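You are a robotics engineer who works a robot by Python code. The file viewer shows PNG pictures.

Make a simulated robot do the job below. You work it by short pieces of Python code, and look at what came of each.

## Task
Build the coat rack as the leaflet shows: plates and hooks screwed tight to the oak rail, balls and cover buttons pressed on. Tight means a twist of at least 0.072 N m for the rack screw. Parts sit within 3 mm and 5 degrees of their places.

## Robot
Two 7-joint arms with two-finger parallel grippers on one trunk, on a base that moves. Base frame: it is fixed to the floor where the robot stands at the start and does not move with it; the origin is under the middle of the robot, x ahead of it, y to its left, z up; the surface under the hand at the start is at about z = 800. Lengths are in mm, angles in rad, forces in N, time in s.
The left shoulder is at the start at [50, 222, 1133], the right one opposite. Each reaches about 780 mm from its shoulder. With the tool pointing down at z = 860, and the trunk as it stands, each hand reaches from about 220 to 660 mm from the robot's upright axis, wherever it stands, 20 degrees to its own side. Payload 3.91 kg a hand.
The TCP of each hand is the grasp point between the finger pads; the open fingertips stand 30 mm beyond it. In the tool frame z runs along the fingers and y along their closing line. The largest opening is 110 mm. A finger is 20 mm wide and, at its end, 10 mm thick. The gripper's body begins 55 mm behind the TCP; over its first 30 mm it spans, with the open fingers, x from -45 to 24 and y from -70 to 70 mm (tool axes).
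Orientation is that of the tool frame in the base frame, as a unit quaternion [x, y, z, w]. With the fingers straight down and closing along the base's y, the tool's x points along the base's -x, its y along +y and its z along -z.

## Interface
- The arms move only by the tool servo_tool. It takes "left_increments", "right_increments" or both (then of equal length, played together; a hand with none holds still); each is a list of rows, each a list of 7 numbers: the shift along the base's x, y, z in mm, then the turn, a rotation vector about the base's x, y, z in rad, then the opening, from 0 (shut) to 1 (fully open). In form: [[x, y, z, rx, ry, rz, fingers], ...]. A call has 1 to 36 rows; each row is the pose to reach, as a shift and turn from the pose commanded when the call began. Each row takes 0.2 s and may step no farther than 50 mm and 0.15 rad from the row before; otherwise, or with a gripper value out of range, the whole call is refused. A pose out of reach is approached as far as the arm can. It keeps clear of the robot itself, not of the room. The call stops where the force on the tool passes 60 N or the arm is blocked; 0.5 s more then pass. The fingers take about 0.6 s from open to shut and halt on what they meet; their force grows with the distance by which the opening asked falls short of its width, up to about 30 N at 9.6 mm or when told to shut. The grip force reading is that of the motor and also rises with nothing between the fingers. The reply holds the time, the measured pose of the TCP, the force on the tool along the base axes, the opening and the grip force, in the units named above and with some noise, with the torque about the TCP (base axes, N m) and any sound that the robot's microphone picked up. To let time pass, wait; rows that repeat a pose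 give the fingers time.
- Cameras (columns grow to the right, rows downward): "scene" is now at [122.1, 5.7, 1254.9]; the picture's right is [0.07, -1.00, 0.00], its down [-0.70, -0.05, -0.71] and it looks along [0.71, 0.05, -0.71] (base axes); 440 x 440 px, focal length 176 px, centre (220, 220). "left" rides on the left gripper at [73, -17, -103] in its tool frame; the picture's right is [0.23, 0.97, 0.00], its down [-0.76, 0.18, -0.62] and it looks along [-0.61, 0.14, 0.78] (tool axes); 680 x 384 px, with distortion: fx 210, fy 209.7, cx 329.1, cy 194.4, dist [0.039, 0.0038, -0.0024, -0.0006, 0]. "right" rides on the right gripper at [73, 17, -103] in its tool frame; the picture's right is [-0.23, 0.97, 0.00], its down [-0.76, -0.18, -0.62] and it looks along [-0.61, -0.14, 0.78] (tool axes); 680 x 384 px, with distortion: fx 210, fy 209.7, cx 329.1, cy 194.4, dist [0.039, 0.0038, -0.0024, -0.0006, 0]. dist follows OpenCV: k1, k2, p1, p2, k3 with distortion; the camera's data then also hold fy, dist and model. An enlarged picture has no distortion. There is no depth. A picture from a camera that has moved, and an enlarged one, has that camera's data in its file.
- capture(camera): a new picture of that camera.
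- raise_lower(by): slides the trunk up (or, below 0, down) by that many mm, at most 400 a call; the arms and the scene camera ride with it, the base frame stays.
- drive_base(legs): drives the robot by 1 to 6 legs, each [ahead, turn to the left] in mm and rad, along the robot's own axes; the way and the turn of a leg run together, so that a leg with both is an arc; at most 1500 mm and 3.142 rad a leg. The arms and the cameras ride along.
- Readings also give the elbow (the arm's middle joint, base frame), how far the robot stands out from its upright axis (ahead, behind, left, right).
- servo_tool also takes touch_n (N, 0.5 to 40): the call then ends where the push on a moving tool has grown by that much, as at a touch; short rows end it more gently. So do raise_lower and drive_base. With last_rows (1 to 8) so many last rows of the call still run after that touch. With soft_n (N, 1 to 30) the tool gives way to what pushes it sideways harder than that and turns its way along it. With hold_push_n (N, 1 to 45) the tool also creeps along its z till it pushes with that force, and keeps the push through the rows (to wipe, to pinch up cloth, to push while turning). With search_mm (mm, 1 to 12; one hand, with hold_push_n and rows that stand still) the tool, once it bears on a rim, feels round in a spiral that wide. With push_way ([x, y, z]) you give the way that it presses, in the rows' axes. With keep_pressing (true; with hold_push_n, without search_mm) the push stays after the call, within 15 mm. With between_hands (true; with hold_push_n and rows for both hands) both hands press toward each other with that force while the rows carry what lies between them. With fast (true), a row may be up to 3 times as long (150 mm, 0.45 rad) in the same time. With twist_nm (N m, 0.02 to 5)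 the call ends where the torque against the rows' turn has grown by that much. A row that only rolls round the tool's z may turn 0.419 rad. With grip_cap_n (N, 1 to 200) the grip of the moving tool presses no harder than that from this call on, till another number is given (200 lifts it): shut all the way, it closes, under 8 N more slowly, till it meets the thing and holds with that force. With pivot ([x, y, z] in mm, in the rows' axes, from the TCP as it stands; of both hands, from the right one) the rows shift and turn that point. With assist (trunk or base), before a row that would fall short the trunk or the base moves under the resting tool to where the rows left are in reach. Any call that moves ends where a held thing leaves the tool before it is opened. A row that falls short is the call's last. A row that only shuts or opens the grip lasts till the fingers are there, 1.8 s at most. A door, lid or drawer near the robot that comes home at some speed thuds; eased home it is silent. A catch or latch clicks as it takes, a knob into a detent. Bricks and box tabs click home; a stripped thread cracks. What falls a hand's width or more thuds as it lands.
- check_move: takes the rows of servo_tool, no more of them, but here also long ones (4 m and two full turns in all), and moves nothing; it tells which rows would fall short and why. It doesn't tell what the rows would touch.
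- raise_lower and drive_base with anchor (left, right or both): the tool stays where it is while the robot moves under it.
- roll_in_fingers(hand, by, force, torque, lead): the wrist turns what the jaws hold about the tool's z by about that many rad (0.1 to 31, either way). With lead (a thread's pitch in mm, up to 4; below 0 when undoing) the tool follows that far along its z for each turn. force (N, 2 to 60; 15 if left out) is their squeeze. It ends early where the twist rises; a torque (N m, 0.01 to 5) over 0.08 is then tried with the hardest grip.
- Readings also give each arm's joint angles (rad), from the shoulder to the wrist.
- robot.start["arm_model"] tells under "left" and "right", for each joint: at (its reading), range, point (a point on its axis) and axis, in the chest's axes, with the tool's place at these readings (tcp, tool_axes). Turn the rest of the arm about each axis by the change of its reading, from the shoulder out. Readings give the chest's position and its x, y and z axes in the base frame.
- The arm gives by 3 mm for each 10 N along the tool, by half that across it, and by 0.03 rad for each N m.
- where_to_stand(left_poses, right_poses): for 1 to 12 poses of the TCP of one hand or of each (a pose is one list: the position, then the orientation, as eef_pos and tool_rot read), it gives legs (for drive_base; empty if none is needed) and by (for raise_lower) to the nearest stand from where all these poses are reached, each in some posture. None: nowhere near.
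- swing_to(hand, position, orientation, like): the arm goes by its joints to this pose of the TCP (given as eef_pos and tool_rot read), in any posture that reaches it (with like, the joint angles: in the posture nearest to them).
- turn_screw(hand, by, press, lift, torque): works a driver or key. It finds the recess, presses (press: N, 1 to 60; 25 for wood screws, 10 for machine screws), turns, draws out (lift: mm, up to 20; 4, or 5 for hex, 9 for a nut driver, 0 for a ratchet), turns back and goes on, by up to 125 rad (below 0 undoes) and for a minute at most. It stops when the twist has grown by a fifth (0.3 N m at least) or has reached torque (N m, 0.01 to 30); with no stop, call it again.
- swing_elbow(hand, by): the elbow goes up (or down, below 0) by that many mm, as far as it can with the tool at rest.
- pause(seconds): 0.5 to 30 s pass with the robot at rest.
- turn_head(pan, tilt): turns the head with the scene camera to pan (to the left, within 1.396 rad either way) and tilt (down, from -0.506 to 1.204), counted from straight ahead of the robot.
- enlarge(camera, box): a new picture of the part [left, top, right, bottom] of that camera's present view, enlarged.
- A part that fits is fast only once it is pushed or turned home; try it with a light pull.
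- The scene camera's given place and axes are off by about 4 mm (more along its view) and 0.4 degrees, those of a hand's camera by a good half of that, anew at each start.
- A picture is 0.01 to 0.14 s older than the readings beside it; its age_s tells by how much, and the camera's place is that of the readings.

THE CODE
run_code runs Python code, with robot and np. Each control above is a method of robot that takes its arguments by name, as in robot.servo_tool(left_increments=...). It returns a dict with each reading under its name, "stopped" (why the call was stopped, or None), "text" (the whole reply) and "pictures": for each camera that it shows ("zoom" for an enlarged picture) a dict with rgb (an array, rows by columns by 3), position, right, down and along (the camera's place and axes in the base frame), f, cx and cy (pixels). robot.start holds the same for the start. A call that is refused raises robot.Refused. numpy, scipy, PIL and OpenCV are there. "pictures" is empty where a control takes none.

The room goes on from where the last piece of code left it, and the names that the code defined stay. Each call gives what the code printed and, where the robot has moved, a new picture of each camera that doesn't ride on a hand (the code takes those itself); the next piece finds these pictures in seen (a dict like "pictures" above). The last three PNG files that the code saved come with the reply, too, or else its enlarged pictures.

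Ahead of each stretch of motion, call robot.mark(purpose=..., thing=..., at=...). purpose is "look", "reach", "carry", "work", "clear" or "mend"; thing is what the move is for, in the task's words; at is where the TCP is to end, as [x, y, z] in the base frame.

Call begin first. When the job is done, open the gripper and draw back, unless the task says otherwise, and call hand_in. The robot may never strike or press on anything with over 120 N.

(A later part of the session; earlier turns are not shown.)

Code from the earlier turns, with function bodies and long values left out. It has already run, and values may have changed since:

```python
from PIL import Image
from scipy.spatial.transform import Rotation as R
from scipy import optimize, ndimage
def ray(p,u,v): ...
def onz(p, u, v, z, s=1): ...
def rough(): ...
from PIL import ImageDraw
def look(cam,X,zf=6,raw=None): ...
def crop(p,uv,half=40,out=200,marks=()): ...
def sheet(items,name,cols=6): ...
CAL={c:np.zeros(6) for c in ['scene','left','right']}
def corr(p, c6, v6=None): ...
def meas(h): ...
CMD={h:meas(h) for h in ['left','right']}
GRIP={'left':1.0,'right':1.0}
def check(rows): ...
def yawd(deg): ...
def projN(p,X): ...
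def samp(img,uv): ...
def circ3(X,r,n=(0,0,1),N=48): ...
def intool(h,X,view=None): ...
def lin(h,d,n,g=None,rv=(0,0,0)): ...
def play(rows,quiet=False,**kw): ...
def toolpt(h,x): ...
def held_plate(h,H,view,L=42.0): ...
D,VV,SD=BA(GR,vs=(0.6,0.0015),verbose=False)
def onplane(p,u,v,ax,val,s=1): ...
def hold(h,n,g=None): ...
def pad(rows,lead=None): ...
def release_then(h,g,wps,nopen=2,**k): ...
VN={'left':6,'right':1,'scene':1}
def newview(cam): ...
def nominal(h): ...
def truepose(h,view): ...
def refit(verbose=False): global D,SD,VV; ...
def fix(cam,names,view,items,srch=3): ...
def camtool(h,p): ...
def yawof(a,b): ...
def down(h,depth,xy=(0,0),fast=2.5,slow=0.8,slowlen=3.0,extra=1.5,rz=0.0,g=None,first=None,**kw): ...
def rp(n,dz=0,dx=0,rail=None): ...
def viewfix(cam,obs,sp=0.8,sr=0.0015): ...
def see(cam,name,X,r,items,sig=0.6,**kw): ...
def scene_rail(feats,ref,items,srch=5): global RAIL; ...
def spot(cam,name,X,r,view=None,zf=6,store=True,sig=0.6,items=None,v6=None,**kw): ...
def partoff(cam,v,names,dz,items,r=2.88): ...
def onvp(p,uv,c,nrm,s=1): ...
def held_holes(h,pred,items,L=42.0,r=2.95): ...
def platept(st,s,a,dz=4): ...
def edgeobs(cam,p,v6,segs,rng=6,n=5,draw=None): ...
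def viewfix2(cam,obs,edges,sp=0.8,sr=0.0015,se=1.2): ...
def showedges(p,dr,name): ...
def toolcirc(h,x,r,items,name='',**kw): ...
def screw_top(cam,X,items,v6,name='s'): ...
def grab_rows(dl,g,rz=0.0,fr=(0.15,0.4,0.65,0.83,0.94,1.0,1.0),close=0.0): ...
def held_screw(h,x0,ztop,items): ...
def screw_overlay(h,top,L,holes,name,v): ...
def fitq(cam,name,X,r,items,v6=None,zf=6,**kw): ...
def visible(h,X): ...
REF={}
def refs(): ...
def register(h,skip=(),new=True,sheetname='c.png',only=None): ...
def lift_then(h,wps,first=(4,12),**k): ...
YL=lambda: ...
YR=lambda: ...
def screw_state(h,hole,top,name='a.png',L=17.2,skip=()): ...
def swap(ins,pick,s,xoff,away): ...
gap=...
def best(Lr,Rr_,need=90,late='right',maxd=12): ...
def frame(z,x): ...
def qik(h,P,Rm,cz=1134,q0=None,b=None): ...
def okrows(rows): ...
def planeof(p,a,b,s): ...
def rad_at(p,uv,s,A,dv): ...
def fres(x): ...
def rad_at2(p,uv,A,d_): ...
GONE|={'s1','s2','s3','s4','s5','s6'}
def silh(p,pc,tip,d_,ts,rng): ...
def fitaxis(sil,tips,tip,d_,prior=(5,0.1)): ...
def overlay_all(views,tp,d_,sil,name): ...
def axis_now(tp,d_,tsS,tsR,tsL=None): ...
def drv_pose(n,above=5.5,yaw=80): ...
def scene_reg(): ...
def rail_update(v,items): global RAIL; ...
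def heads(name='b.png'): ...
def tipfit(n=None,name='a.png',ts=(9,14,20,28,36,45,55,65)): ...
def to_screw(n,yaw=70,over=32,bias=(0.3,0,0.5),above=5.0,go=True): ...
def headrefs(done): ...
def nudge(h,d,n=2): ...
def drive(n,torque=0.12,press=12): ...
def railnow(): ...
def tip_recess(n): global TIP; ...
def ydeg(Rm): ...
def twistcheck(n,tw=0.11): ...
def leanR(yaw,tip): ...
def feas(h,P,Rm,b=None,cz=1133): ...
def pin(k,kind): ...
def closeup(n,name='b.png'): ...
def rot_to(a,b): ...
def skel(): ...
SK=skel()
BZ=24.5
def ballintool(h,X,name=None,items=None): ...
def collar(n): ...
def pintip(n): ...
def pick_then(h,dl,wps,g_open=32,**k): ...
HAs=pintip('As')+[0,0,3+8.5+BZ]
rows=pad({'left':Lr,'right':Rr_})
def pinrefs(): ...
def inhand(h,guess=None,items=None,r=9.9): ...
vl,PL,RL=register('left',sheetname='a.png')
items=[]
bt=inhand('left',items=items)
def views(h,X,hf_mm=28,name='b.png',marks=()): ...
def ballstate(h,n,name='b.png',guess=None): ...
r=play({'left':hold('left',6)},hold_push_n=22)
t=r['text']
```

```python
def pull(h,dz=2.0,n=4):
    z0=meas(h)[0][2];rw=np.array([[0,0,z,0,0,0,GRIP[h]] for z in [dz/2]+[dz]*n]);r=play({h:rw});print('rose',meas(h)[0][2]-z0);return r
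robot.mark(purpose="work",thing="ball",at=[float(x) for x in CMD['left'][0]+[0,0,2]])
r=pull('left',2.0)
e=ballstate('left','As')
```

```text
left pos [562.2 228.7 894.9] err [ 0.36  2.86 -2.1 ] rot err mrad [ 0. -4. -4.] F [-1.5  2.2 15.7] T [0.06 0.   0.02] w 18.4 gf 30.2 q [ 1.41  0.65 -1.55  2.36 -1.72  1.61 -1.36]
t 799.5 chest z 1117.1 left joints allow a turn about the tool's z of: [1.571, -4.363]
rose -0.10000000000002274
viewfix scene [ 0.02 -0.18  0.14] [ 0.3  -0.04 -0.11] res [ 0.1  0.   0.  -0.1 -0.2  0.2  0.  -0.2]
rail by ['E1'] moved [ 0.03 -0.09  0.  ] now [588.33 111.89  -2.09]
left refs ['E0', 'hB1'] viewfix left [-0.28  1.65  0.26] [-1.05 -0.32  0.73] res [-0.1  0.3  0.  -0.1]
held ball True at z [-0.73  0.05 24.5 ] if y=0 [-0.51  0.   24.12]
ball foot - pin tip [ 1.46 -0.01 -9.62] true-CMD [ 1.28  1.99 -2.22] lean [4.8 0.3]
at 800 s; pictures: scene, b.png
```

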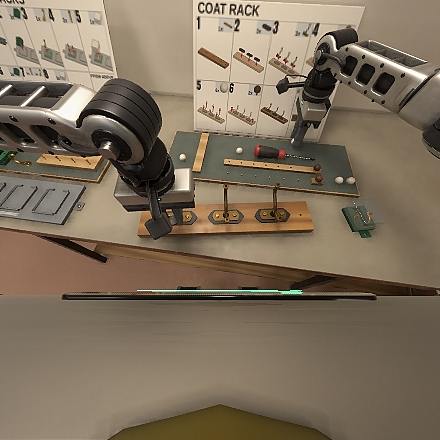

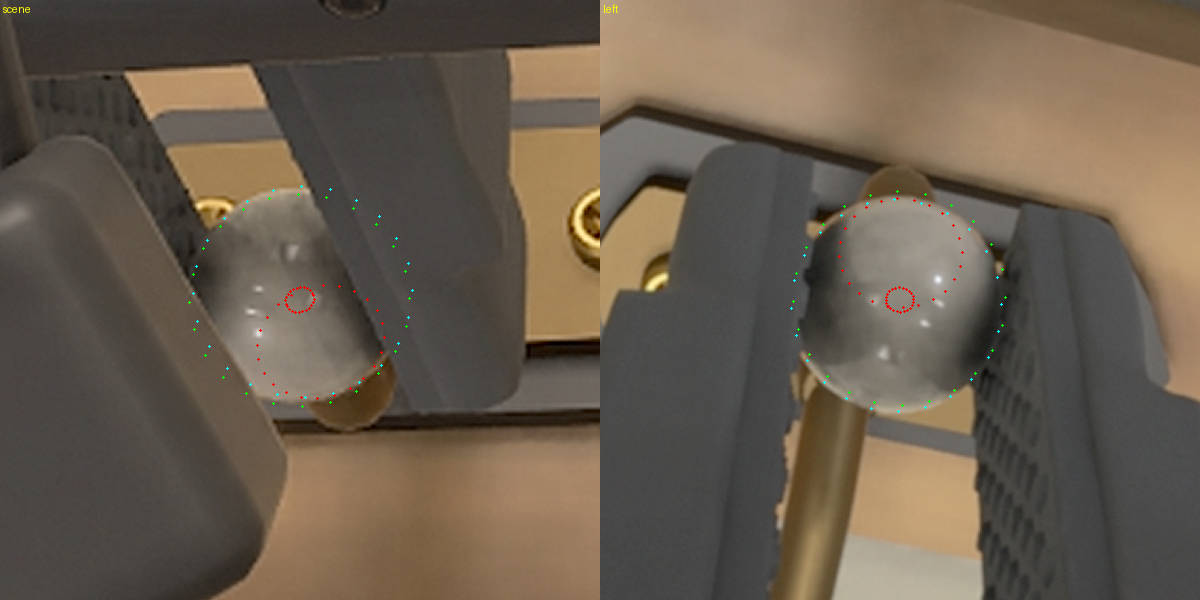

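```python
CMD['left']=(np.r_[CMD['left'][0][:2],meas('left')[0][2]-15.7/2.8],CMD['left'][1])
r=pull('left',7.2)
e=ballstate('left','As')
```

```text
left pos [561.6 228.  893.9] err [-0.24  2.16 -2.59] rot err mrad [-2. -2. -4.] F [ 0.8  2.2 -4.8] T [-0.02 -0.07  0.  ] w 18.4 gf 30.5 q [ 1.41  0.64 -1.55  2.36 -1.71  1.61 -1.35]
t 800.6 chest z 1116.9 left joints allow a turn about the tool's z of: [1.571, -4.363]
rose -1.0
viewfix scene [ 0.04 -0.16  0.1 ] [ 0.28 -0.08 -0.05] res [-0.1  0.   0.3 -0.  -0.2  0.1  0.  -0.2]
rail by ['E1'] moved [-0.1  -0.27  0.  ] now [588.23 111.61  -2.09]
left refs ['E0', 'hB1'] viewfix left [-0.13  0.75  0.28] [-0.72 -0.23  0.93] res [-0.1  0.3  0.1 -0.2]
held ball True at z [-0.73  0.07 24.5 ] if y=0 [-0.4  -0.   23.94]
ball foot - pin tip [ 1.45 -0.13 -9.59] true-CMD [ 1.27  1.49 -1.67] lean [1.7 3. ]
at 801 s; pictures: scene, b.png
```

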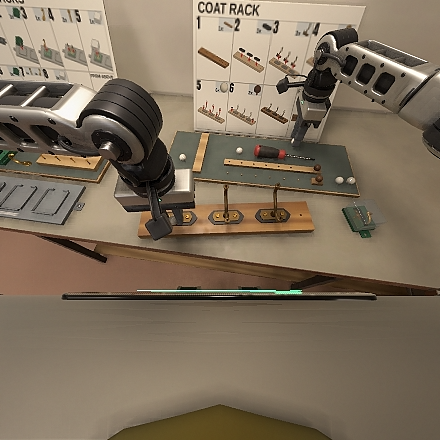

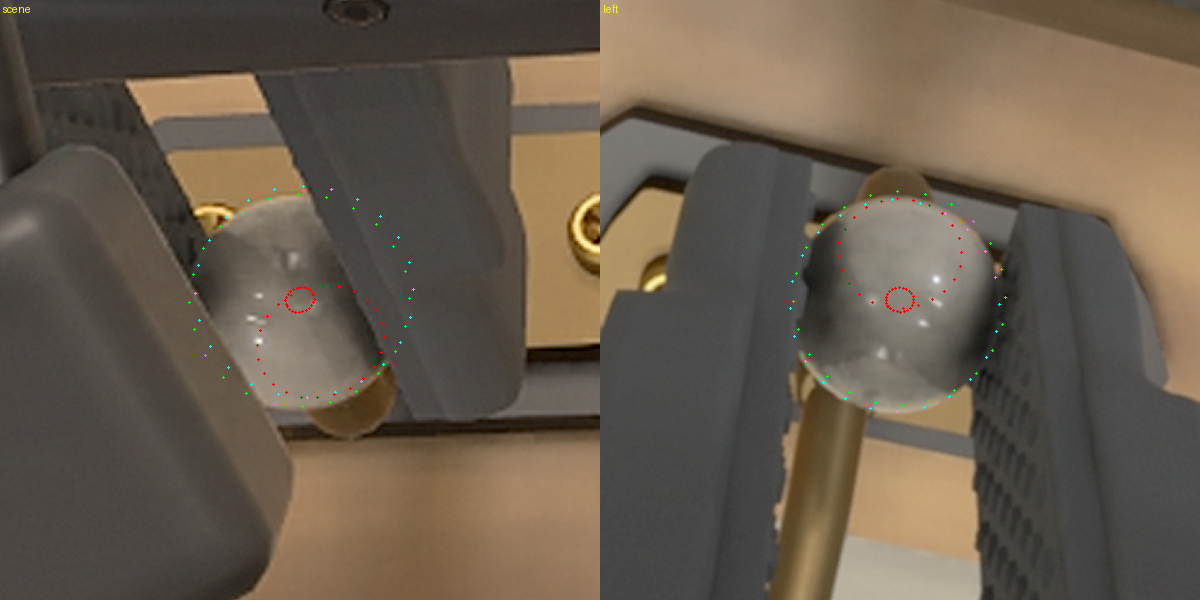

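```python
def ballfix(h,n):
    """shift of the hand that centres ball n between the pads"""
    v,P,Rm=register(h,sheetname=None);items=[]
    ok,p,uv=fitq(h,n,D[n],9.9,items,v6=VV[v],sphere=True,sign=-1,zf=3.5);X=onz(corr(p,CAL[h],VV[v]),*uv,820.0)
    dl=X+[0,0,BZ]-P;print(n,ok,items[0][1],'seen-D',X-D[n],'shift',dl,'true-CMD',P-CMD[h][0]);return dl
def clearance(h,rw,held):
    out=[]
    for x in rw:
        Rm=R.from_rotvec(x[3:6])*CMD[h][1];c=CMD[h][0]+x[:3];hw=max(x[6]*55,9.9 if held else 0)
        pts=c+Rm.apply([[a,s*b,30.5] for a in(-10,10) for s in(1,-1) for b in(hw,hw+10)]+([[0,0,33]] if held else []))
        out.append(np.linalg.norm(pts[:,None]-SK,axis=-1).min())
    return np.round(out)
def skel():
    S=[]
    for k in 'ABC':
        tt=80 if k+'t' in ON else 70;ts=54 if k+'s' in ON else 44
        for a,b in [((0,0),(0,14)),((0,14),(38,38)),((38,38),(40,tt)),((0,14),(-28,22)),((-28,22),(-30,ts))]:
            for t in np.linspace(0,1,8):S.append(rp(k+'p',8+a[1]+t*(b[1]-a[1]),a[0]+t*(b[0]-a[0])))
    return np.array(S)
ON={'As'};SK=skel()
dl=ballfix('right','b4')
HCt=pintip('Ct')+[0,0,3+8.5+BZ]
Rr_=pick_then('right',dl,[(D['b4']+[-8,4,95],None,None),(HCt+[12,-6,26],yawd(-92),None),(HCt,yawd(-92),None)],first=(3,12),v=36,blend=30)
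Hb2=D['b2']+[0,0,BZ+3.5];c=CMD['left'][0]
Lr=release_then('left',32,[(c+[0,0,68],None,32),(Hb2+[-40,0,105],None,32),(Hb2+[0,0,35],None,32),(Hb2-[0.5,1.8,0],None,32)],nopen=2,v=38,blend=28)
rows=pad({'left':Lr,'right':Rr_})
print(clearance('left',rows['left'],False),clearance('right',rows['right'],True),gap(rows),okrows(rows))
```

```text
right refs ['E1', 'b4'] viewfix right [0.6  0.24 1.04] [-0.07  1.21  0.11] res [ 0.1 -0.  -0.   0.2]
b4 True b4 r=9.93 e=0.15  seen-D [ 0.01  0.03 -0.02] shift [-2.57  1.07 -4.36] true-CMD [ 2.59 -1.04  0.83]
[ 17.  17.  17.  41.  49.  36.  39.  61.  91. 120. 139. 155. 162. 165. 165. 165. 165.] [230. 233. 236. 236. 236. 234. 230. 220. 193. 161. 129.  98.  68.  41.  27.  14.   3.] [379. 379. 382. 388. 374. 346. 317. 285. 242. 205. 189. 193. 200. 197. 192. 185. 181.] True
at 801 s; pictures: scene, 1634_zoom.png, 1635_zoom.png, 1636_zoom.png
```

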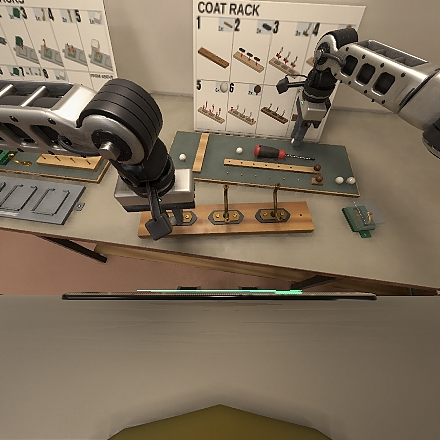

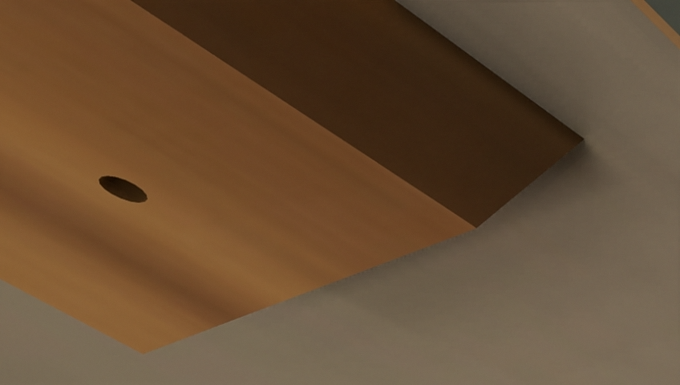

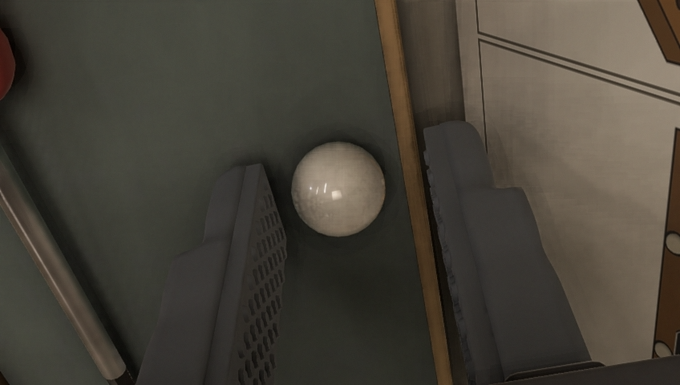

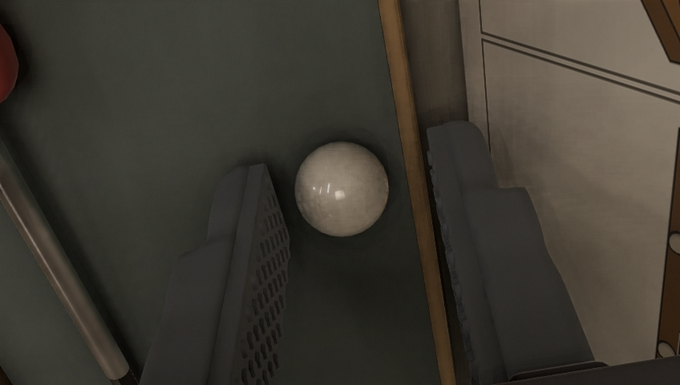

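```python
robot.mark(purpose="carry",thing="ball",at=[float(x) for x in HCt])
r=play(rows);GONE.add('b4')
e=ballstate('right','Ct')
def seated(n,items,v=None):
    v=v or 'scene'+str(VN['scene']);X=collar(n)+[0,0,8.5]
    ok,p,uv=fitq('scene',n,X,9.9,items,v6=VV[v],sphere=True,sign=-1);o,d=ray(corr(p,CAL['scene'],VV[v]),*uv);t=(X-o)[:2]@d[:2]/(d[:2]@d[:2]);Y=o+t*d
    print(n,ok,'centre above collar',round(Y[2]-collar(n)[2],2),'side',np.linalg.norm((Y-X)[:2]).round(2));return Y
items=[];seated('As',items);sheet(items,'a.png',3)
```

```text
left pos [797.2 223.4 848.2] err [-0.78  2.06  0.18] rot err mrad [-2. -2. -4.] F [ 0.4 -0.5 -0.2] T [-0.01  0.    0.01] w 32.3 gf 0.0 q [ 1.37  0.43 -1.54  1.36 -1.74  1.48 -2.14]
right pos [624.5  -4.9 933.8] err [ 0.49 -0.13  0.59] rot err mrad [-2.8  2.9 -4.7] F [ 0.6  1.  -1.2] T [-0.03  0.01 -0.02] w 18.2 gf 30.2 q [ 1.39  0.73 -1.37  2.13 -1.64  1.71 -0.23]
t 804.4 chest z 1122.3 left joints allow a turn about the tool's z of: [0.873, -5.236] | right joints allow a turn about the tool's z of: [3.142, -2.618]
viewfix scene [-0.   -0.14  0.09] [ 0.35 -0.15 -0.05] res [-0.1  0.2  0.3 -0.3 -0.2  0.2  0.  -0.2]
rail by ['E0', 'E1'] moved [-0.82 -0.03  0.22] now [587.41 111.58  -1.87]
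right refs ['hB2', 'hC1', 'hC2'] viewfix right [-0.11 -0.57  0.19] [ 0.3  -0.31  0.38] res [ 0.1 -0.   0.1  0.1 -0.3 -0.2]
held ball True at z [ 0.42  0.09 24.5 ] if y=0 [-0.08  0.   25.36]
ball foot - pin tip [ 1.41 -0.77  3.16] true-CMD [ 1.02 -0.98  0.16] lean [-2.8 -3. ]
As True centre above collar 9.81 side 0.18
at 804 s; pictures: scene, b.png, a.png
```

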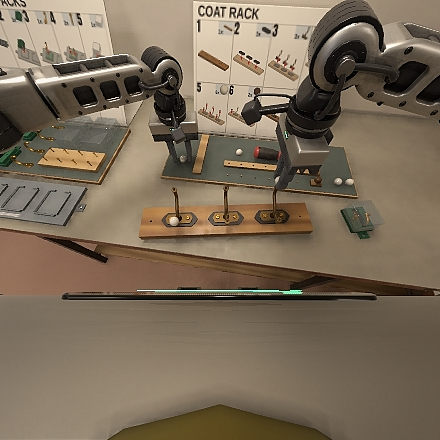

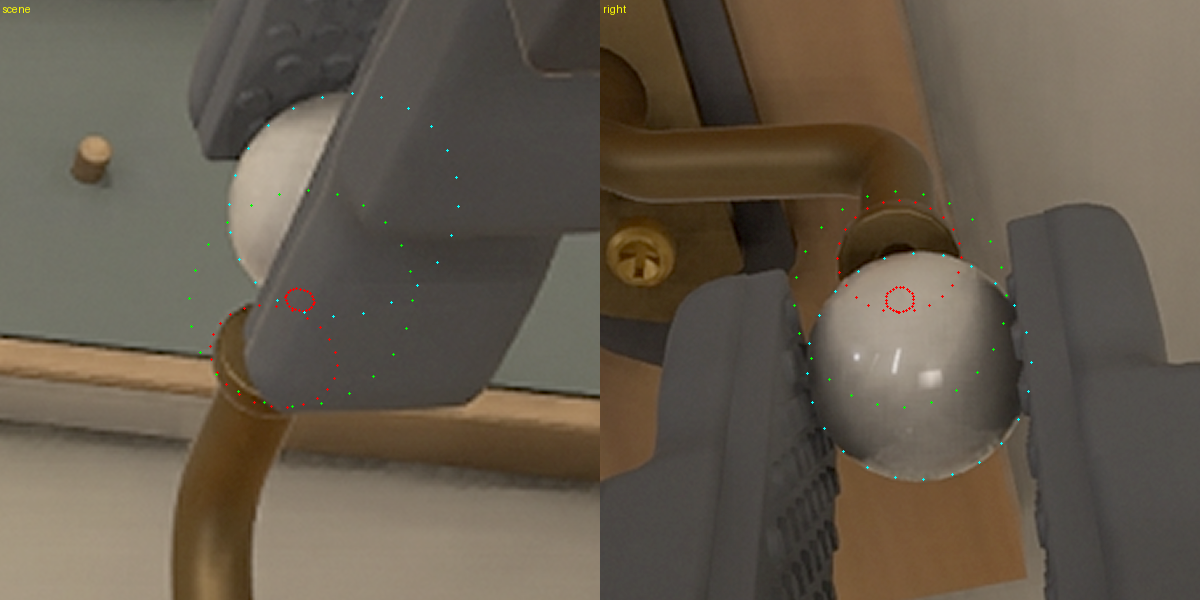

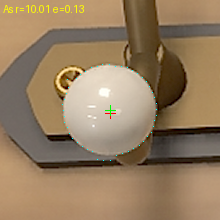

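```python
def slide_on(h,n,e):
    robot.mark(purpose="carry",thing="ball",at=[float(x) for x in collar(n)+[0,0,9+BZ]])
    z0=meas(h)[0][2];dep=e[2]+7.5
    r=down(h,dep,xy=(-e[0],-e[1]),first=[0,min(1.0,0.3*e[2])],fast=1.4,slow=1.2,slowlen=2.4,extra=1.5,touch_n=4)
    return z0-meas(h)[0][2]-e[2]
def press_home(h,thing,F=22,extra=1.2):
    robot.mark(purpose="work",thing=thing,at=[float(x) for x in meas(h)[0]-[0,0,1.5]])
    r=play({h:hold(h,6)},hold_push_n=F);snap='snap' in r['text'] or 'click' in r['text']
    f=r[h+'_wrist_force'][2];CMD[h]=(np.r_[CMD[h][0][:2],meas(h)[0][2]-f/3.0],CMD[h][1])
    if snap:r=pull(h,f/3.0+extra,3)
    return snap
on=slide_on('right','Ct',[1.35,-0.3,3.16]);print('on pin by',on)
if on>5:print('snap',press_home('right','ball'))
e=ballstate('right','Ct')
```

```text
right pos [622.9  -5.4 922.6] err [ 0.24 -0.93  0.  ] rot err mrad [-1.3  7.1 -4.7] F [-0.1 -0.9 -1.2] T [0.03 0.12 0.04] w 18.2 gf 29.9 q [ 1.37  0.73 -1.38  2.13 -1.66  1.7  -0.23]
t 807.4 chest z 1122.3 right joints allow a turn about the tool's z of: [3.142, -2.793] | heard: snap | stopped in row 12 (right hand): the force on the tool changed by as much as was asked; the commanded pose now lies on the row's line, as far along as the tool got
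went down 11.2 of 10.66
on pin by 8.039999999999932
right pos [622.8  -3.2 920.9] err [0.14 1.27 0.  ] rot err mrad [-1.6 -9.9 -4.7] F [-2.6 -2.4 21.8] T [-0.09  0.03  0.02] w 18.2 gf 30.0 q [ 1.36  0.73 -1.39  2.13 -1.68  1.69 -0.23]
t 808.7 chest z 1121.7 right joints allow a turn about the tool's z of: [3.316, -2.793]
snap False
viewfix scene [-0.02 -0.09 -0.01] [ 0.28 -0.12 -0.1 ] res [-0.1  0.2  0.3 -0.3 -0.1  0.1 -0.  -0.1]
rail by ['E0', 'E1'] moved [0.08 0.05 0.02] now [587.49 111.63  -1.85]
right refs ['hB2', 'hC1', 'hC2'] viewfix right [-0.23  0.45 -1.03] [-0.34 -0.59  0.36] res [ 0.1 -0.2  0.1 -0.1 -0.2  0.5]
held ball False at z [-0.48 -0.11 24.5 ] if y=0 [ 0.1   0.   23.52]
ball foot - pin tip [-0.05 -1.37 -9.34] true-CMD [ 0.91 -0.96  7.23] lean [ 8.  -1.9]
at 809 s; pictures: scene, b.png
```

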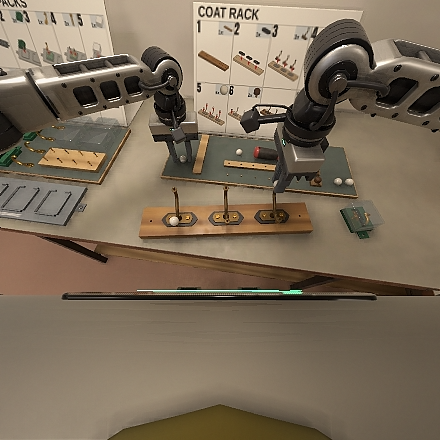

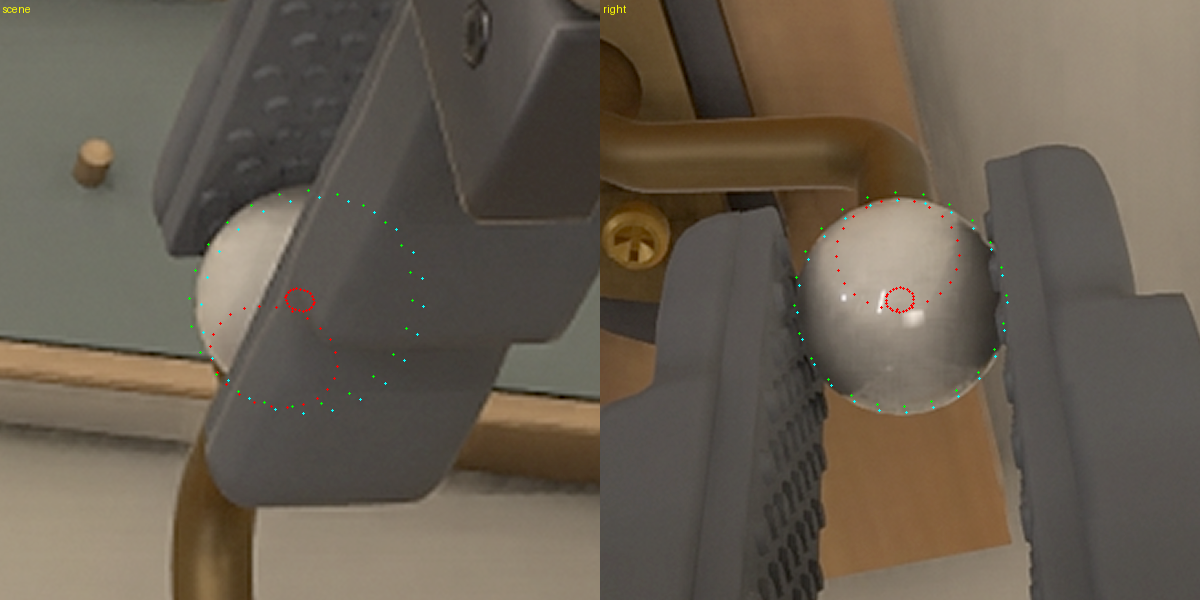

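```python
robot.mark(purpose="work",thing="ball",at=[float(x) for x in meas('right')[0]+[0,0,1]])
r=pull('right',21.8/3.0+1.2,3)
e=ballstate('right','Ct')
```

```text
right pos [622.8  -3.2 920.9] err [ 0.14  1.27 -1.2 ] rot err mrad [-1.5 -7.  -4.7] F [-0.8 -0.6  2.7] T [-0.02 -0.1   0.01] w 18.2 gf 30.0 q [ 1.37  0.73 -1.38  2.14 -1.68  1.69 -0.23]
t 809.6 chest z 1122.3 right joints allow a turn about the tool's z of: [3.316, -2.793]
rose 0.0
viewfix scene [-0.01 -0.14  0.07] [ 0.34 -0.1  -0.13] res [-0.1  0.2  0.2 -0.3 -0.3  0.2  0.1 -0.2]
rail by ['E0', 'E1'] moved [0.04 0.04 0.01] now [587.53 111.67  -1.84]
right refs ['hB2', 'hC1'] viewfix right [ 0.48 -0.82  0.46] [0.29 0.24 0.44] res [ 0.2  0.1 -0.2 -0.3]
held ball True at z [-0.47 -0.11 24.5 ] if y=0 [ 0.12  0.   23.49]
ball foot - pin tip [-0.14 -1.42 -9.04] true-CMD [ 0.92 -1.   -0.93] lean [ 6.9 -1.1]
at 810 s; pictures: scene, b.png
```

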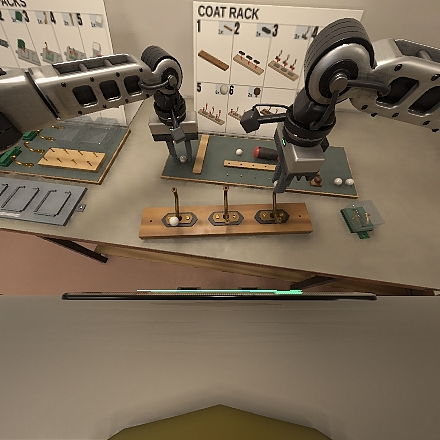

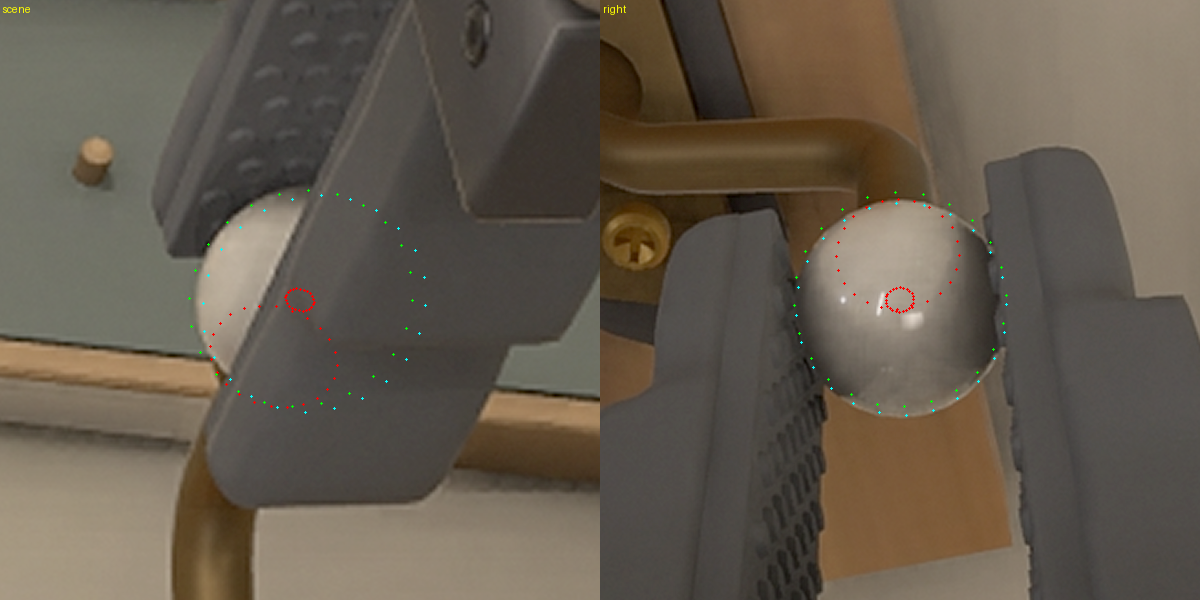

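```python
def pull_test(h,f,want=2.8):
    """rise until the force has gone from the push f to a pull of want; True if it did"""
    top=f/2.3+want/2.3+1.6;z1=max(0.0,f/3.0-1.0)
    zs=list(np.linspace(0,z1,int(np.ceil(z1/3))+1)[1:])+list(np.arange(z1+0.7,top+0.35,0.7))
    c=CMD[h];z0=meas(h)[0][2]
    r=play({h:np.array([[0,0,z,0,0,0,GRIP[h]] for z in zs+zs[-1:]])},touch_n=f+want)
    if r['stopped']:CMD[h]=(np.r_[c[0][:2],meas(h)[0][2]],c[1])
    print('pull: rose',round(meas(h)[0][2]-z0,1),'stopped',bool(r['stopped']));return r
r=pull_test('right',2.7)
e=ballstate('right','Ct')
```

```text
right pos [622.8  -3.2 920.9] err [ 0.14  1.27 -1.2 ] rot err mrad [-1.5 -7.  -4.7] F [-0.7  0.8 -0.8] T [ 0.01 -0.12  0.03] w 18.2 gf 29.4 q [ 1.37  0.73 -1.38  2.14 -1.68  1.69 -0.23]
t 811.2 chest z 1122.4 right joints allow a turn about the tool's z of: [3.316, -2.793] | stopped in row 5 (right hand): the force on the tool changed by as much as was asked; the commanded pose now lies on the row's line, as far along as the tool got
pull: rose 0.0 stopped True
viewfix scene [-0.01 -0.1  -0.03] [ 0.33 -0.08 -0.04] res [-0.1  0.2  0.3 -0.3 -0.1  0.1  0.  -0.1]
rail by ['E0', 'E1'] moved [ 0.03  0.03 -0.01] now [587.56 111.7   -1.85]
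right refs ['hB2', 'hC1'] viewfix right [ 0.5  -0.88  0.56] [0.3  0.29 0.42] res [ 0.2  0.1 -0.1 -0.3]
held ball True at z [-0.46 -0.1  24.5 ] if y=0 [ 0.08  0.   23.59]
ball foot - pin tip [-0.14 -1.4  -9.1 ] true-CMD [ 0.95 -0.96  0.21] lean [ 6.1 -1.5]
at 811 s; pictures: scene, b.png
```

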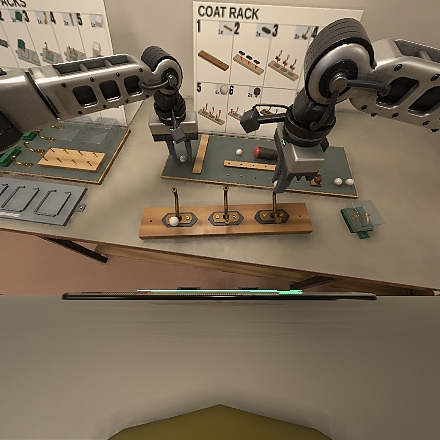

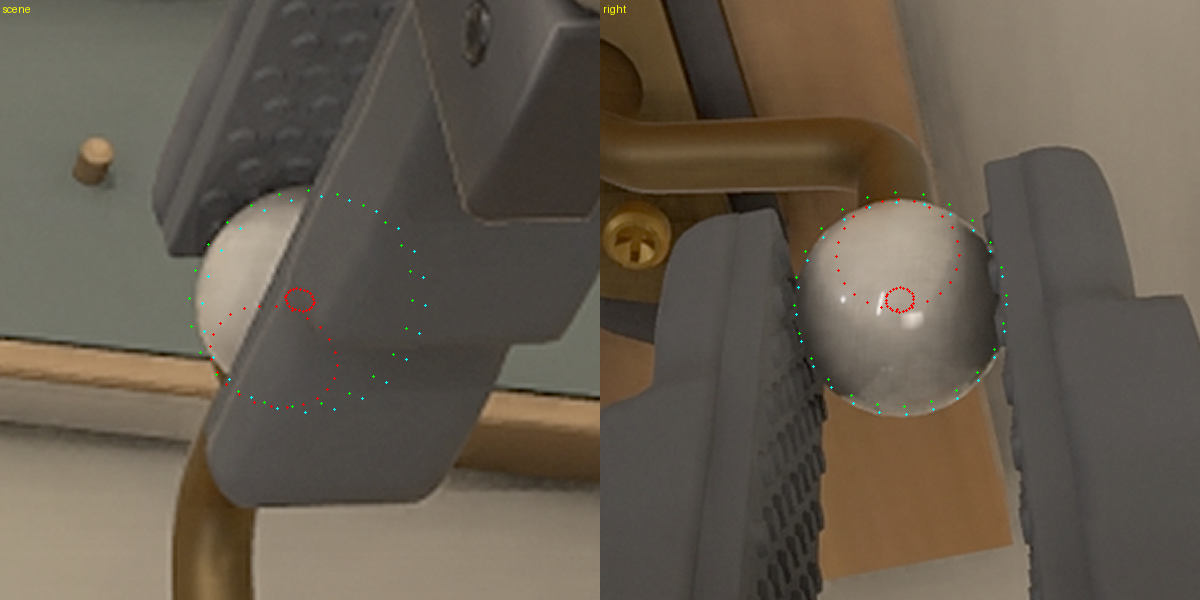

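```python
ON.add('Ct');SK=skel()
dl=ballfix('left','b2')
HAt=pintip('At')+[0,0,3.5+8.5+BZ]
Lr=pick_then('left',dl,[(D['b2']+[-8,0,92],None,None),(HAt+[14,0,24],None,None),(HAt-[0.5,1.9,-0.8],None,None)],first=(3,12),v=34,blend=28)
Hb5=D['b5']+[0,0,BZ+3.5];c=CMD['right'][0]
Rr_=release_then('right',32,[(c+[0,0,36],None,32),(Hb5+[-3,8,62],yawd(-96),32),(Hb5+[0,0,25],yawd(-96),32),(Hb5-[1,-1,0],yawd(-96),32)],nopen=2,v=34,blend=22)
rows=pad({'left':Lr,'right':Rr_})
print(clearance('left',rows['left'],True),clearance('right',rows['right'],False),gap(rows),(CMD['right'][0]+rows['right'][:,:3]).round(0).tolist())
if okrows(rows):
    robot.mark(purpose="carry",thing="ball",at=[float(x) for x in HAt])
    r=play(rows);GONE.add('b2')
    e=ballstate('left','At');items=[];seated('As',items);seated('Ct',items);sheet(items,'a.png',3)
```

```text
left refs ['b2', 'b3'] viewfix left [-0.05 -0.06 -0.73] [ 0.15 -0.37 -0.28] res [ 0.2 -0.2 -0.2  0.1]
b2 True b2 r=9.96 e=0.14  seen-D [ 0.08 -0.03 -0.02] shift [ 1.28 -0.75 -4.14] true-CMD [-0.7   2.51  0.61]
[168. 169. 168. 168. 167. 165. 159. 150. 127.  99.  71.  47.  30.  14.   4.] [ 19.  19.  18.  20.  40.  67.  96. 125. 154. 183. 196. 201. 203. 203. 203.] [177. 177. 185. 206. 221. 238. 257. 271. 284. 303. 314. 320. 327. 327. 326.] [[623.0, -4.0, 921.0], [623.0, -4.0, 921.0], [623.0, -5.0, 938.0], [628.0, -25.0, 952.0], [637.0, -54.0, 945.0], [645.0, -83.0, 938.0], [653.0, -112.0, 932.0], [661.0, -141.0, 925.0], [669.0, -170.0, 918.0], [677.0, -198.0, 909.0], [681.0, -210.0, 882.0], [681.0, -212.0, 859.0], [680.0, -211.0, 848.0], [680.0, -211.0, 848.0], [680.0, -211.0, 848.0]]
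left pos [629.4 224.  936. ] err [-1.35  0.55  1.49] rot err mrad [-2. -2. -4.] F [-0.3  0.  -0.5] T [ 0.02  0.02 -0.01] w 18.4 gf 29.9 q [ 1.47  0.64 -1.45  2.14 -1.61  1.67 -1.58]
right pos [ 680.6 -211.6  849. ] err [ 0.25 -0.5   0.98] rot err mrad [-1.5 -1.3 -0. ] F [0.  0.9 0.1] T [-0.03  0.01 -0.01] w 32.3 gf 0.1 q [ 1.19  1.14 -1.36  1.77 -1.76  1.47 -0.91]
t 814.7 chest z 1122.4 left joints allow a turn about the tool's z of: [1.396, -4.538] | right joints allow a turn about the tool's z of: [3.84, -2.094]
viewfix scene [-0.01 -0.07 -0.07] [ 0.33 -0.14  0.45] res [ 0.  -0.3 -0.   0.2]
rail by ['E0', 'E1'] moved [-0.04  0.04 -0.03] now [587.52 111.74  -1.88]
left refs ['E0', 'hA1', 'hA2', 'hB1', 'hB2'] viewfix left [ 0.72 -1.23  0.54] [ 0.66 -0.76  0.69] res [-0.5 -0.3  0.   0.2  0.3  0.2  0.6 -0.  -0.4 -0.2]
held ball False at z [ 1.02 -1.37 24.5 ] if y=0 [-6.16  0.   37.17]
ball foot - pin tip [-2.89 -1.52  5.61] true-CMD [-1.4   1.75  1.31] lean [1.6 0.3]
As True centre above collar 9.82 side 0.18
Ct True centre above collar 9.46 side 0.47
at 815 s; pictures: scene, b.png, a.png
```

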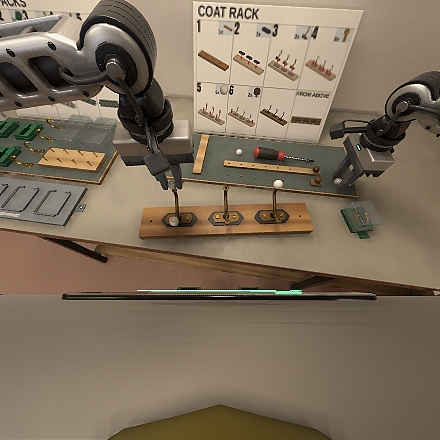

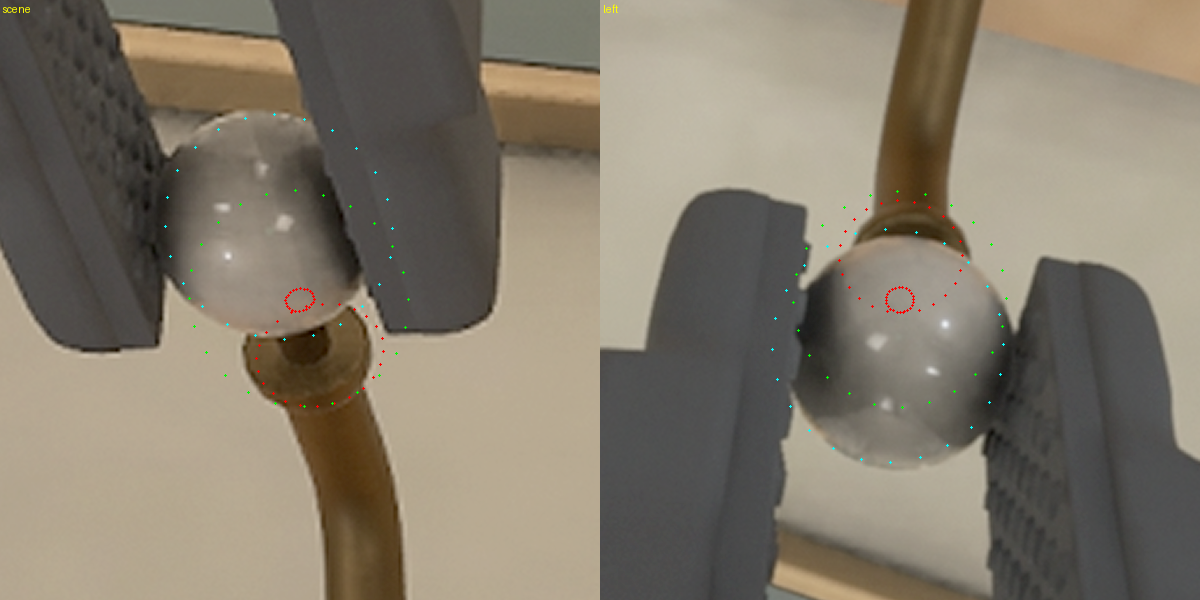

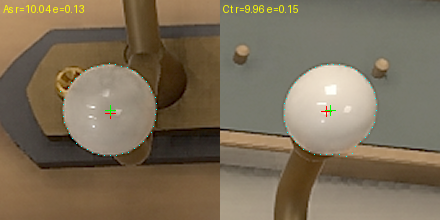

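```python
def arcfit(cams,X0,r,sphere,arcs,prior=(2,2,0.5),rng=1.6,draw=None):
    """fit a circle's/sphere's centre to edges on the given arcs (image angles in degrees, 0 right, 90 down)"""
    X=np.array(X0,float);pics={}
    for cam in cams:
        p=look(cam,X,9 if cam=='scene' else 3.5);pics[cam]=(p,corr(p,CAL[cam],VV[cam+str(VN[cam])]),np.sqrt(ndimage.gaussian_filter(np.asarray(p['rgb']).astype(float),(0.8,0.8,0))))
    for rg in (rng,0.7):
        ob=[]
        for cam,(p,pc,img) in pics.items():
            n=X-pc['position'] if sphere else (0,0,1);C=circ3(X,r,n,N=72);E=projN(pc,C);c=projN(pc,X)[0];pm=np.linalg.norm(E-c,axis=1).mean()/r
            T_=np.roll(E,-1,0)-np.roll(E,1,0);Nn=np.c_[T_[:,1],-T_[:,0]];Nn/=np.linalg.norm(Nn,axis=1)[:,None];Nn*=np.sign((Nn*(E-c)).sum())
            ang=np.degrees(np.arctan2(*(E-c).T[::-1]))%360
            for i in range(72):
                if not any((ang[i]-a)%360<=(b-a)%360 for a,b in arcs[cam]):continue
                tt=np.arange(-rg*pm,rg*pm,0.25);Q=E[i]+tt[:,None]*Nn[i];tn=np.array([-Nn[i,1],Nn[i,0]])
                g=sum(np.linalg.norm(samp(img,Q+Nn[i]+k*tn)-samp(img,Q-Nn[i]+k*tn),axis=-1) for k in(-1.5,0,1.5));ob.append((cam,C[i]-X,Q[g.argmax()],Nn[i],pm))
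        f=lambda x:np.r_[[(projN(pics[c_][1],x+o)[0]-q)@n_/pm/0.25 for c_,o,q,n_,pm in ob],(x-X0)/np.array(prior)]
        s=optimize.least_squares(f,X,loss='cauchy');X=s.x
    print('arcfit',X-X0,'median res',np.median(np.abs(s.fun[:-3])*0.25).round(2));return X
PL,RL=truepose('left','left'+str(VN['left']))
Cc=arcfit(['scene','left'],collar('At')+[0,1,0],6.0,False,{'scene':[(160,200),(330,20)],'left':[(205,235),(305,335)]},prior=(2,2,0.3))
Bc=arcfit(['scene','left'],PL+RL.apply([0,0,BZ]),9.9,True,{'scene':[(70,150),(200,285)],'left':[(50,140),(230,320)]},prior=(1,0.5,0.5),rng=1.2)
print('collar - model',Cc-collar('At'),'ball in tool',RL.inv().apply(Bc-PL),'ball-collar',Bc-Cc)
views('left',pintip('At'),marks=[(Cc,6,'red',0),(Bc,9.9,'cyan',1)])
```

```text
arcfit [0.26 0.12 0.12] median res 0.11
arcfit [-0.77 -0.23  0.29] median res 0.08
collar - model [0.26 1.12 0.12] ball in tool [ 0.77 -0.23 24.21] ball-collar [-2.91 -1.5  22.67]
at 815 s; pictures: b.png
```

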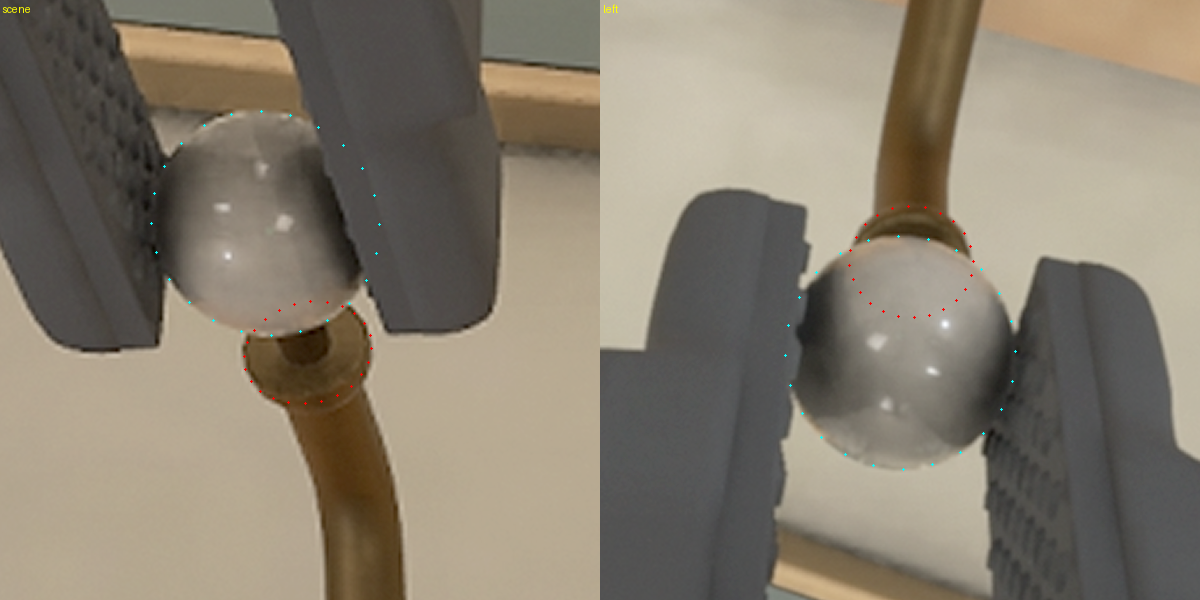

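```python
def put_on(h,n,e,seat=9.6,thing='ball',tn=10):
    """e: ball centre minus collar centre"""
    robot.mark(purpose="work",thing=thing,at=[float(x) for x in meas(h)[0]-[e[0],e[1],e[2]-seat]])
    z0=meas(h)[0][2];dep=e[2]-seat
    r=down(h,dep,xy=(-e[0],-e[1]),first=[0,min(1.2,0.3*max(0,dep-8))],fast=1.8,slow=1.2,slowlen=2.4,extra=tn/2.3+1.5,touch_n=tn)
    snap='snap' in r['text'];went=z0-meas(h)[0][2];f=r[h+'_wrist_force'][2];print('snap',snap,'short by',round(dep-went,1),'force now',f)
    if snap:
        r=pull_test(h,max(f,0.0))
    return snap
def ballstate2(h,n,name='b.png'):
    railnow();v,P,Rm=register(h,sheetname=None)
    views(h,pintip(n),name=name,marks=[(collar(n),6,'red',0),(P+Rm.apply([0,0,BZ]),9.9,'cyan',1),(collar(n)+[0,0,9.6],9.9,'lime',1)]);print('nominal ball-collar',P+Rm.apply([0,0,BZ])-collar(n),'true-CMD',P-CMD[h][0]);return P,Rm
s=put_on('left','At',[-2.9,-1.5,22.67])
_=ballstate2('left','At')
```

```text
left pos [632.  227.4 924. ] err [-1.65  2.45  0.  ] rot err mrad [-10.  -2.  -4.] F [-1.  -2.   0.6] T [-0.12  0.01  0.01] w 18.4 gf 29.7 q [ 1.44  0.65 -1.46  2.13 -1.64  1.64 -1.6 ]
t 818.0 chest z 1122.3 left joints allow a turn about the tool's z of: [1.396, -4.538] | heard: snap | stopped in row 14 (left hand): the force on the tool changed by as much as was asked; the commanded pose now lies on the row's line, as far along as the tool got
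went down 12.0 of 13.07
snap True short by 1.1 force now 0.6
left pos [632.5 227.8 924. ] err [-1.15  2.85  0.  ] rot err mrad [-6. -0. -2.] F [0.2 0.5 0.1] T [-0.14  0.03  0.02] w 18.4 gf 29.7 q [ 1.44  0.65 -1.46  2.13 -1.64  1.64 -1.6 ]
t 819.2 chest z 1122.4 left joints allow a turn about the tool's z of: [1.396, -4.538] | stopped in row 4 (left hand): the force on the tool changed by as much as was asked; the commanded pose now lies on the row's line, as far along as the tool got
pull: rose 0.0 stopped True
viewfix scene [ 0.01 -0.11 -0.03] [ 0.37 -0.12  0.43] res [ 0.1 -0.2 -0.1  0.2]
rail by ['E0', 'E1'] moved [ 0.78  0.98 -0.13] now [588.3  112.72  -2.01]
left refs ['E0', 'hA1', 'hA2', 'hB1'] viewfix left [ 0.39 -0.38  0.69] [ 0.04 -0.33  0.69] res [-0.2 -0.1 -0.   0.1  0.2  0.3  0.1 -0.3]
nominal ball-collar [0.83 1.1  9.57] true-CMD [-0.48  2.52 -1.12]
at 819 s; pictures: scene, b.png
```

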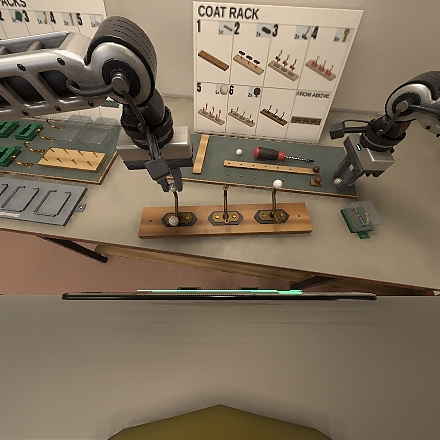

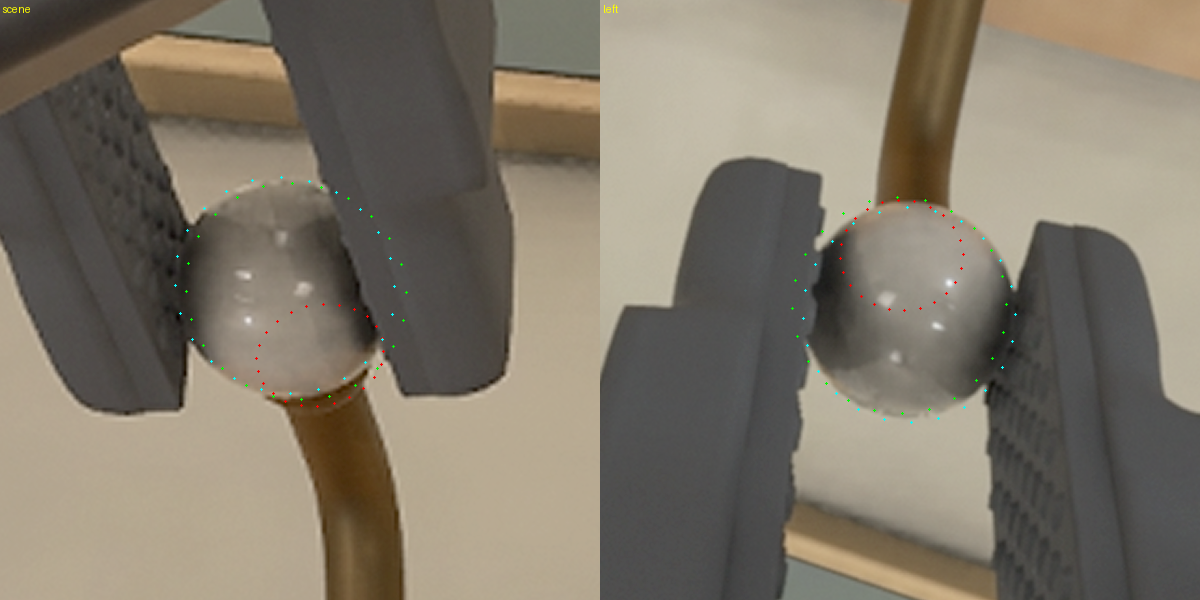

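```python
ON.add('At');SK=skel()
dl=ballfix('right','b5')
HCs=pintip('Cs')+[0,0,3.5+8.5+BZ]
Rr_=pick_then('right',dl,[(D['b5']+[-5,6,80],None,None),(HCs+[8,-14,24],yawd(-92),None),(HCs-[1,-1,0],yawd(-92),None)],first=(3,12),v=36,blend=28)
Hb3=D['b3']+[0,0,BZ+3.5];c=CMD['left'][0]
Lr=release_then('left',32,[(c+[0,0,38],None,32),(Hb3+[-10,10,70],None,32),(Hb3+[0,0,28],None,32),(Hb3-[0,2.2,-0.5],None,32)],nopen=2,v=34,blend=22)
rows=pad({'left':Lr,'right':Rr_})
print(clearance('left',rows['left'],False),clearance('right',rows['right'],True),gap(rows),(CMD['left'][0]+rows['left'][:,:3]).round(0).tolist())
if okrows(rows):
    robot.mark(purpose="carry",thing="ball",at=[float(x) for x in HCs])
    r=play(rows);GONE.add('b5')
    PR,RR_=ballstate2('right','Cs');items=[];[seated(n,items) for n in ('As','At','Ct')];sheet(items,'a.png',3)
```

```text
right refs ['b5', 'b6'] viewfix right [-0.85  0.47  0.19] [-0.22 -0.44 -0.06] res [-0.2  0.4 -0.1 -0.3]
b5 True b5 r=9.95 e=0.12  seen-D [ 0.08  0.04 -0.02] shift [ 0.29  0.14 -4.73] true-CMD [ 0.79 -1.1   1.21]
[ 17.  17.  17.  21.  34.  61.  79. 100. 123. 145. 168. 180. 186. 189. 189. 189.] [204. 205. 206. 206. 205. 204. 198. 181. 151. 123.  96.  69.  44.  30.  14.   4.] [326. 326. 329. 316. 290. 264. 237. 202. 171. 141. 122. 131. 142. 144. 145. 145.] [[634.0, 225.0, 924.0], [634.0, 225.0, 924.0], [634.0, 225.0, 941.0], [649.0, 211.0, 958.0], [671.0, 189.0, 952.0], [694.0, 167.0, 947.0], [716.0, 146.0, 941.0], [738.0, 124.0, 935.0], [761.0, 103.0, 929.0], [783.0, 81.0, 924.0], [804.0, 61.0, 912.0], [813.0, 52.0, 883.0], [815.0, 49.0, 860.0], [815.0, 48.0, 849.0], [815.0, 48.0, 849.0], [815.0, 48.0, 849.0]]
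left pos [814.9  50.3 847.3] err [-0.08  2.18 -1.22] rot err mrad [ 2. -0. -6.] F [0.1 0.  0.3] T [ 0.02  0.   -0.01] w 32.7 gf 0.1 q [ 1.39 -0.23 -1.55  0.59 -1.72  1.46 -2.25]
right pos [553.7  -0.4 909.4] err [ 0.41 -0.24  1.49] rot err mrad [-0.  -2.8  1. ] F [ 0.4 -0.1 -0.7] T [-0.01  0.01  0.  ] w 18.2 gf 29.7 q [ 1.28  0.77 -1.37  2.39 -1.72  1.72 -0.03]
t 822.9 chest z 1121.0 left joints allow a turn about the tool's z of: [0.698, -5.236] | right joints allow a turn about the tool's z of: [2.967, -2.967]
viewfix scene [ 0.04 -0.18  0.13] [ 0.32 -0.15  0.08] res [ 0.2 -0.1 -0.1 -0. ]
rail by ['E0'] moved [0.01 0.04 0.  ] now [588.32 112.76  -2.01]
right refs ['hC1', 'hC2'] viewfix right [ 0.07 -0.16 -0.44] [ 0.09  0.18 -0.06] res [-0.1 -0.3  0.2  0.3]
nominal ball-collar [-0.63  0.57 21.27] true-CMD [ 0.33 -0.4   0.67]
As True centre above collar 9.87 side 0.29
At False centre above collar 9.55 side 4.39
Ct True centre above collar 9.53 side 0.4
at 823 s; pictures: scene, b.png, a.png
```

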